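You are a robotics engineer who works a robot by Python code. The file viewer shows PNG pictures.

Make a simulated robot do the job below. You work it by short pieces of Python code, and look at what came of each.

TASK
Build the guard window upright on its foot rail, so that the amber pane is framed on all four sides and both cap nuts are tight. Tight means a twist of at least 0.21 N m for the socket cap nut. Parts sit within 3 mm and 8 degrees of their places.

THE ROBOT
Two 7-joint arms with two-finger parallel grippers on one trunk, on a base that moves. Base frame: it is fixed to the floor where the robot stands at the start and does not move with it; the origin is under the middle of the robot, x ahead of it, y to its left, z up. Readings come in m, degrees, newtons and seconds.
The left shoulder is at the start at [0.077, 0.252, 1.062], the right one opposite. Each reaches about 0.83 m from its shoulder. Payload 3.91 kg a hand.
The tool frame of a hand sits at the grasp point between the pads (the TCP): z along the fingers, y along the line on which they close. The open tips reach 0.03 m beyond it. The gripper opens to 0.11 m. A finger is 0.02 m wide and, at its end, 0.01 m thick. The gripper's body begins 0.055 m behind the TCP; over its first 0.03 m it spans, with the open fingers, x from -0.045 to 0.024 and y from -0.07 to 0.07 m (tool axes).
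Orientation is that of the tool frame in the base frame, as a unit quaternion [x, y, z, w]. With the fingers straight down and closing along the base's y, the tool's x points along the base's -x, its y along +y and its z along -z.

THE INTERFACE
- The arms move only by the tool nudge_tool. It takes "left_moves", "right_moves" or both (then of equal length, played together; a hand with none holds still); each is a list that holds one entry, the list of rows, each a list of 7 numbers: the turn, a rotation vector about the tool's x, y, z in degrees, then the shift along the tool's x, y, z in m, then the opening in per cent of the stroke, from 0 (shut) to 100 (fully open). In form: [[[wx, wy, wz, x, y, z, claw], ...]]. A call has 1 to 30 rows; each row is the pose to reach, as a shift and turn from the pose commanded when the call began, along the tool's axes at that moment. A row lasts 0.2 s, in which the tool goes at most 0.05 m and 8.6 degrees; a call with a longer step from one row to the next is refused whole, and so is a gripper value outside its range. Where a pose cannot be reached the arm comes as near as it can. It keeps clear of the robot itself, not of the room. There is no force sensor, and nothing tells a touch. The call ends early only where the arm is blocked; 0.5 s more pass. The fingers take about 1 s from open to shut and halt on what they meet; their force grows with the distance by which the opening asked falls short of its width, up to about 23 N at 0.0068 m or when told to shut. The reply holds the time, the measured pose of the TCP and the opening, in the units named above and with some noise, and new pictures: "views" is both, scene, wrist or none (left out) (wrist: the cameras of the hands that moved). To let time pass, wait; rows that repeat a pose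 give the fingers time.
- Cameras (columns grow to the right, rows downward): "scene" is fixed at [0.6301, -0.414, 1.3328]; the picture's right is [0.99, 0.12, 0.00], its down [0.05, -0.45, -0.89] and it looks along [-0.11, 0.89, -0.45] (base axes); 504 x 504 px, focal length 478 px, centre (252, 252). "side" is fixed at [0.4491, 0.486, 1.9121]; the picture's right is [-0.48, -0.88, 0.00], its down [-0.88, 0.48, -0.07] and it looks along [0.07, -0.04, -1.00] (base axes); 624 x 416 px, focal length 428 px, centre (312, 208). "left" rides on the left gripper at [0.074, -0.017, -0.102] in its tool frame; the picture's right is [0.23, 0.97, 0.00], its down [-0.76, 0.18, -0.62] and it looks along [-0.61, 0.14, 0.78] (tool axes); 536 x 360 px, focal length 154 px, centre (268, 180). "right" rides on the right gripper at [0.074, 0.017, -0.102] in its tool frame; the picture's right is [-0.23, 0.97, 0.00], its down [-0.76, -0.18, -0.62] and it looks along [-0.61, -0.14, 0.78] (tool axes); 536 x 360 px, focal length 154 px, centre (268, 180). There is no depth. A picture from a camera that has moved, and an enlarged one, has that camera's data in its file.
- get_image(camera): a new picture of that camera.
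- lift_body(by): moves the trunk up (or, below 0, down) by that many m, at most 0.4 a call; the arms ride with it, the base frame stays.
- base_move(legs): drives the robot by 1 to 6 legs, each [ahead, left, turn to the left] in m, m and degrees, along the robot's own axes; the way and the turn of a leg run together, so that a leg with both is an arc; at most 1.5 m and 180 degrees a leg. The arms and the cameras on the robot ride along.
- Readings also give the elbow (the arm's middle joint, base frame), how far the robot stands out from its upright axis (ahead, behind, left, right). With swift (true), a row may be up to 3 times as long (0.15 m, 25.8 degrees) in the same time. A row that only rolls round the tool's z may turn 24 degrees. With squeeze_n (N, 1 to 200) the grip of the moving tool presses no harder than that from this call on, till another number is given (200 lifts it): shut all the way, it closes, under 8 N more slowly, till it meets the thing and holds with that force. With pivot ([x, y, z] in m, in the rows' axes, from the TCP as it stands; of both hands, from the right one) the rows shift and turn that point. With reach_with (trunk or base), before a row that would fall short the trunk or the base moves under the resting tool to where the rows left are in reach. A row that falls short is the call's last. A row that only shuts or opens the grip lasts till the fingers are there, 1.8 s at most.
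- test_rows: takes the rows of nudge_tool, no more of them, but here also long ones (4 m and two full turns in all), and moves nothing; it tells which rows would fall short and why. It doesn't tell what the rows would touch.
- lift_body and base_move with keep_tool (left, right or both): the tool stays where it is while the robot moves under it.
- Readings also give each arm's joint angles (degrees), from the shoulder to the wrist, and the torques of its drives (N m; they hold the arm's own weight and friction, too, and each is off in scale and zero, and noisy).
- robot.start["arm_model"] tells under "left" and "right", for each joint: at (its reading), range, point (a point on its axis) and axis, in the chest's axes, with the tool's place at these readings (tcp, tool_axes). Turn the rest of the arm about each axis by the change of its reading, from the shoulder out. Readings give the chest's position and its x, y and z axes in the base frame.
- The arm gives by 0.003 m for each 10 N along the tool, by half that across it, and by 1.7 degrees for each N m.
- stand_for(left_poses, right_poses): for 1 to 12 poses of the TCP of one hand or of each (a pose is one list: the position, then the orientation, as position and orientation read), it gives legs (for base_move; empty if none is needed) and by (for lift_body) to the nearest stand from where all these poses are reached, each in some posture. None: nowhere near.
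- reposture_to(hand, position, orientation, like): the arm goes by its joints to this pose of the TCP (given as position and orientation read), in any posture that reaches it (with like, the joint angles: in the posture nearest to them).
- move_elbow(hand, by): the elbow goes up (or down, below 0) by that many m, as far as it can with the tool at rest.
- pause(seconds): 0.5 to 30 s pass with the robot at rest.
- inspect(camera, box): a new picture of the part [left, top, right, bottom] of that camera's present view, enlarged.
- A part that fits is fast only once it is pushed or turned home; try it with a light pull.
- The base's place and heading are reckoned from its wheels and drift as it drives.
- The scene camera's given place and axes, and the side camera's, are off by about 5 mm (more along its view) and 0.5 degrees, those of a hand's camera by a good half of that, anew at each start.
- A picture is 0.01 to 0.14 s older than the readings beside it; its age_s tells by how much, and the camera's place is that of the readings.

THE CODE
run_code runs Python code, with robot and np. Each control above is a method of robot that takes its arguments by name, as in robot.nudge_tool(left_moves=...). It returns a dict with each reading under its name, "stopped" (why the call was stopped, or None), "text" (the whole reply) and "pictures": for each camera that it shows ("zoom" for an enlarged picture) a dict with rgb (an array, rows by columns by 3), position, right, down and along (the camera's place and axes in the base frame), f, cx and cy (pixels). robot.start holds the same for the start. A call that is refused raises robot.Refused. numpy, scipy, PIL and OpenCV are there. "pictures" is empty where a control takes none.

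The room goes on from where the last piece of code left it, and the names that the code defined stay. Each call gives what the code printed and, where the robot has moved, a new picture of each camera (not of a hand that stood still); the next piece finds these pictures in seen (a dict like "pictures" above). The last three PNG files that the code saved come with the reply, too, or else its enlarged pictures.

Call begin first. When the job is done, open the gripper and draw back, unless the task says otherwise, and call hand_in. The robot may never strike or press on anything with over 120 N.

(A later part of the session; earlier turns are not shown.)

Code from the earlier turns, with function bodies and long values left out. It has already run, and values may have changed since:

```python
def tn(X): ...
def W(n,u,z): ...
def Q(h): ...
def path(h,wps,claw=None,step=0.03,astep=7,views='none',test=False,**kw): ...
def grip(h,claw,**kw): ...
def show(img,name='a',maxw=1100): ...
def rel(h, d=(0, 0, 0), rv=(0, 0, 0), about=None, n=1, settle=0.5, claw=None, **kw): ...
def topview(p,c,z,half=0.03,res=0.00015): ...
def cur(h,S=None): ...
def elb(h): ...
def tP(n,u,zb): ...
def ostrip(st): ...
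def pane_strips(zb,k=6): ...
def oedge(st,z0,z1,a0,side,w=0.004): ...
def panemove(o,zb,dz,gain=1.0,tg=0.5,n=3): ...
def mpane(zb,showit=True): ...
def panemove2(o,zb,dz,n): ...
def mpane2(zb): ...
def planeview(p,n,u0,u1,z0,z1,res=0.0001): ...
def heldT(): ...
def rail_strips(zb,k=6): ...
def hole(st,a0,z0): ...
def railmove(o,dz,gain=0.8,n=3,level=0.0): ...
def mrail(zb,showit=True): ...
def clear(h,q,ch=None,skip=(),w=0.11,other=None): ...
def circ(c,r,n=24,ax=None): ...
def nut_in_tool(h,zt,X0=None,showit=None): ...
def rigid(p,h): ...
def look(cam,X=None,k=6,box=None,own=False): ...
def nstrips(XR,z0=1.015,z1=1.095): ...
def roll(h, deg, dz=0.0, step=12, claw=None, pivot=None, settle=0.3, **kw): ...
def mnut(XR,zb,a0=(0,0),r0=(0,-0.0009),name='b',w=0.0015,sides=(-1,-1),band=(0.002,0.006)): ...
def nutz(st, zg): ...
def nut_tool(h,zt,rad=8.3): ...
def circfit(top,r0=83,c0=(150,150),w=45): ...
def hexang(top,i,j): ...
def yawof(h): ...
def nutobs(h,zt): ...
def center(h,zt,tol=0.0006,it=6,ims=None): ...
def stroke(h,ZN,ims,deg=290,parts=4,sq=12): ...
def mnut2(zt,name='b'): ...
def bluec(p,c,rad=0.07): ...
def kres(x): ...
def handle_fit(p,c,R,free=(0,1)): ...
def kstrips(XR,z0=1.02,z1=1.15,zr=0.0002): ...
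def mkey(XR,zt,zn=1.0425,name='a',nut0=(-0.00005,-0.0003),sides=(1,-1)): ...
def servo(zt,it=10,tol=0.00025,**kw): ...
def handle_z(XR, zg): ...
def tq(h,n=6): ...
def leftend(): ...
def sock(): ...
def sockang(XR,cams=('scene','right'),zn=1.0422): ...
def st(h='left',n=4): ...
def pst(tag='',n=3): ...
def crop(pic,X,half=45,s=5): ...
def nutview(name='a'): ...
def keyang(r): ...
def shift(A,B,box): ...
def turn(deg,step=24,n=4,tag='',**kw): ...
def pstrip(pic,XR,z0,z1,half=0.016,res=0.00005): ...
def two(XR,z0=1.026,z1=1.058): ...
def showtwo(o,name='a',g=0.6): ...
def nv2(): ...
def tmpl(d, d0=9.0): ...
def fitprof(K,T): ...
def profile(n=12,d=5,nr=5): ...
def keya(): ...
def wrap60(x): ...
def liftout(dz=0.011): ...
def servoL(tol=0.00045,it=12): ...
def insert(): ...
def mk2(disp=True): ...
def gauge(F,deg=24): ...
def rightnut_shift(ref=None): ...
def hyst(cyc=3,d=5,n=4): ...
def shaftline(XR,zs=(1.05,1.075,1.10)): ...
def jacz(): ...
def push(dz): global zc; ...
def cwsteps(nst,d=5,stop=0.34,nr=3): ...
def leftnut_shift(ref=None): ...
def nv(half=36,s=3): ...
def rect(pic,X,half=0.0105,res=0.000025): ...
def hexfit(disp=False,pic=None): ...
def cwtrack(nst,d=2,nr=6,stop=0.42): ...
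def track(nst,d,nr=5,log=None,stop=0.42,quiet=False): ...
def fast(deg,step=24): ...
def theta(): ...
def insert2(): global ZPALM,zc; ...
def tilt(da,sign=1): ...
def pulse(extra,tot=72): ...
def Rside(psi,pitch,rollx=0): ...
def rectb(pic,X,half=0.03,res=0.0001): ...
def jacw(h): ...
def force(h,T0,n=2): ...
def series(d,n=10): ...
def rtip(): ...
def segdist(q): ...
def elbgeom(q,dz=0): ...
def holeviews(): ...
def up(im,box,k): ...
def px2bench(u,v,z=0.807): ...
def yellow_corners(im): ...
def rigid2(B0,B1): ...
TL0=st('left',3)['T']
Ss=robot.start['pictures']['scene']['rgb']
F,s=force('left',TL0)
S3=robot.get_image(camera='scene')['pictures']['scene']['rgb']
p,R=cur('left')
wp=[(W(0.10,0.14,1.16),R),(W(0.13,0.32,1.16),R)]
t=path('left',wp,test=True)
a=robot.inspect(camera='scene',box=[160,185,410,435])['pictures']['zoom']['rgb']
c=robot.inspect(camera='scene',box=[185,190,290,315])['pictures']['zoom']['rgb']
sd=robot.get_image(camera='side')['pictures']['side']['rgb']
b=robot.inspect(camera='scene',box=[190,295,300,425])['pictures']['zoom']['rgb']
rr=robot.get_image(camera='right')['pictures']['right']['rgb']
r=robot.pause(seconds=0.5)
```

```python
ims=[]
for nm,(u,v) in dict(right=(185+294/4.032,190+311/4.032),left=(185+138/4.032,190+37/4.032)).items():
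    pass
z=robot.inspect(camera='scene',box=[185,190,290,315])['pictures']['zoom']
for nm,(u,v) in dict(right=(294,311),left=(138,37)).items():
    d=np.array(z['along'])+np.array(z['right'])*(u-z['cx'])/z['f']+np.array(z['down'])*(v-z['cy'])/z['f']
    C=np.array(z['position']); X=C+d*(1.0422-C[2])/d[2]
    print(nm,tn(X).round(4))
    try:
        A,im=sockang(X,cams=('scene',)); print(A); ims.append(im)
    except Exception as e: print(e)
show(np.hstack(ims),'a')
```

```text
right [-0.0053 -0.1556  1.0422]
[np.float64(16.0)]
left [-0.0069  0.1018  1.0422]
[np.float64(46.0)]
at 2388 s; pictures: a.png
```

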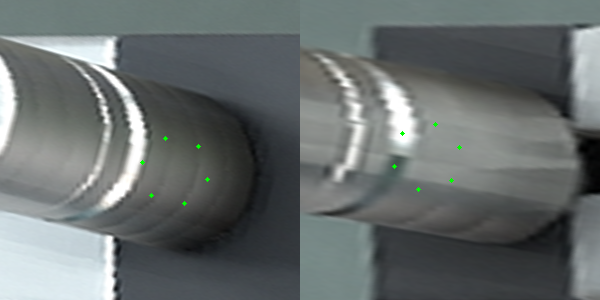

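```python
ims=[]
for u in (-0.135,0.135):
    X=W(0,u,1.0422); p=look('scene',X,8); top=topview(p,X,1.0422,0.025,0.0001); ims.append(top)
show(np.hstack(ims),'a')
for k in ('XR','XL'):
    if k in globals(): print(k,tn(np.r_[globals()[k][:2],1.0]))
```

```text
XR [0.0035 0.1295 1.    ]
at 2388 s; pictures: a.png
```

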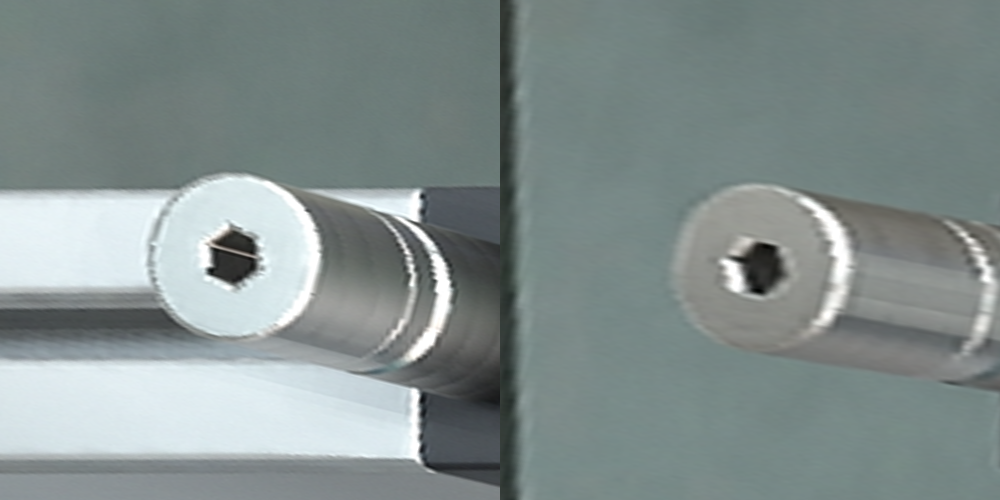

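```python
ims=[]
for X in (W(-0.0006,-0.1333,1.0422),W(-0.0017,0.1344,1.0422)):
    A,im=sockang(X,cams=('scene',)); print(A); ims.append(im)
show(np.hstack(ims),'a')
```

```text
[np.float64(30.0)]
[np.float64(18.0)]
at 2388 s; pictures: a.png
```

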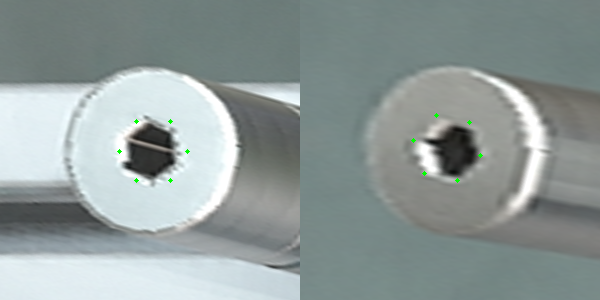

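```python
X=W(-0.0017,0.1344,1.0422)
ims=[]
for c in ('scene','side'):
    acc=[]
    for i in range(4):
        p=look(c,X,8); acc.append(topview(p,X,1.0422,0.011,0.00004).astype(float))
    im=np.mean(acc,0).astype(np.uint8); ims.append(im)
show(np.hstack(ims),'a',1200)
A,im=sockang(X,cams=('side',)); print(A); show(im,'b')
```

```text
[np.float64(46.0)]
at 2388 s; pictures: a.png, b.png
```

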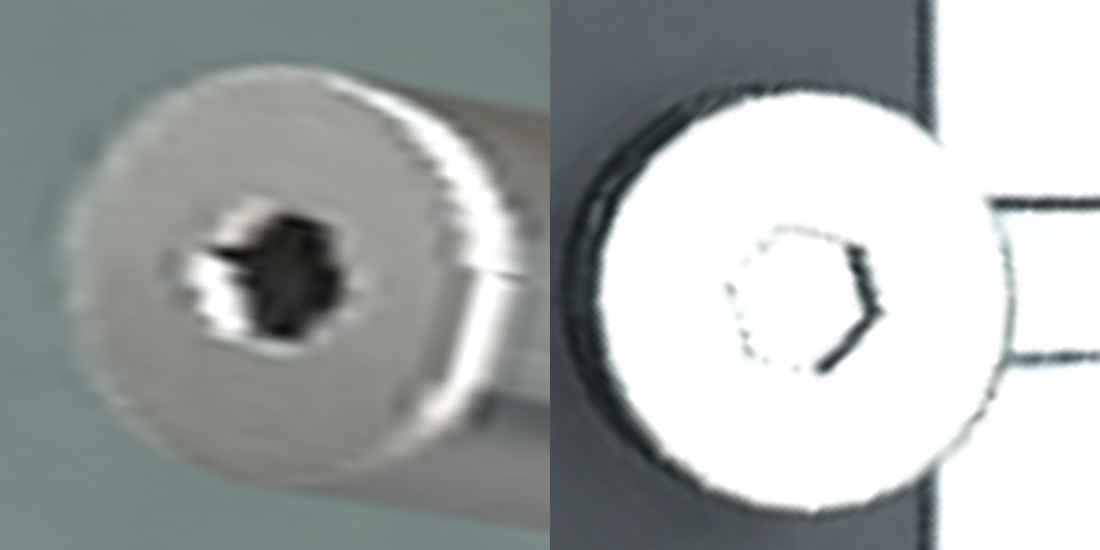

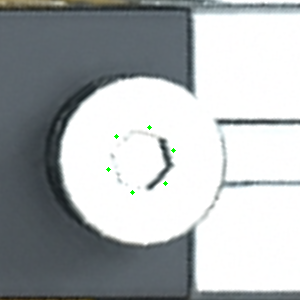

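Request:
hand_in()

```text
Handed in.
```

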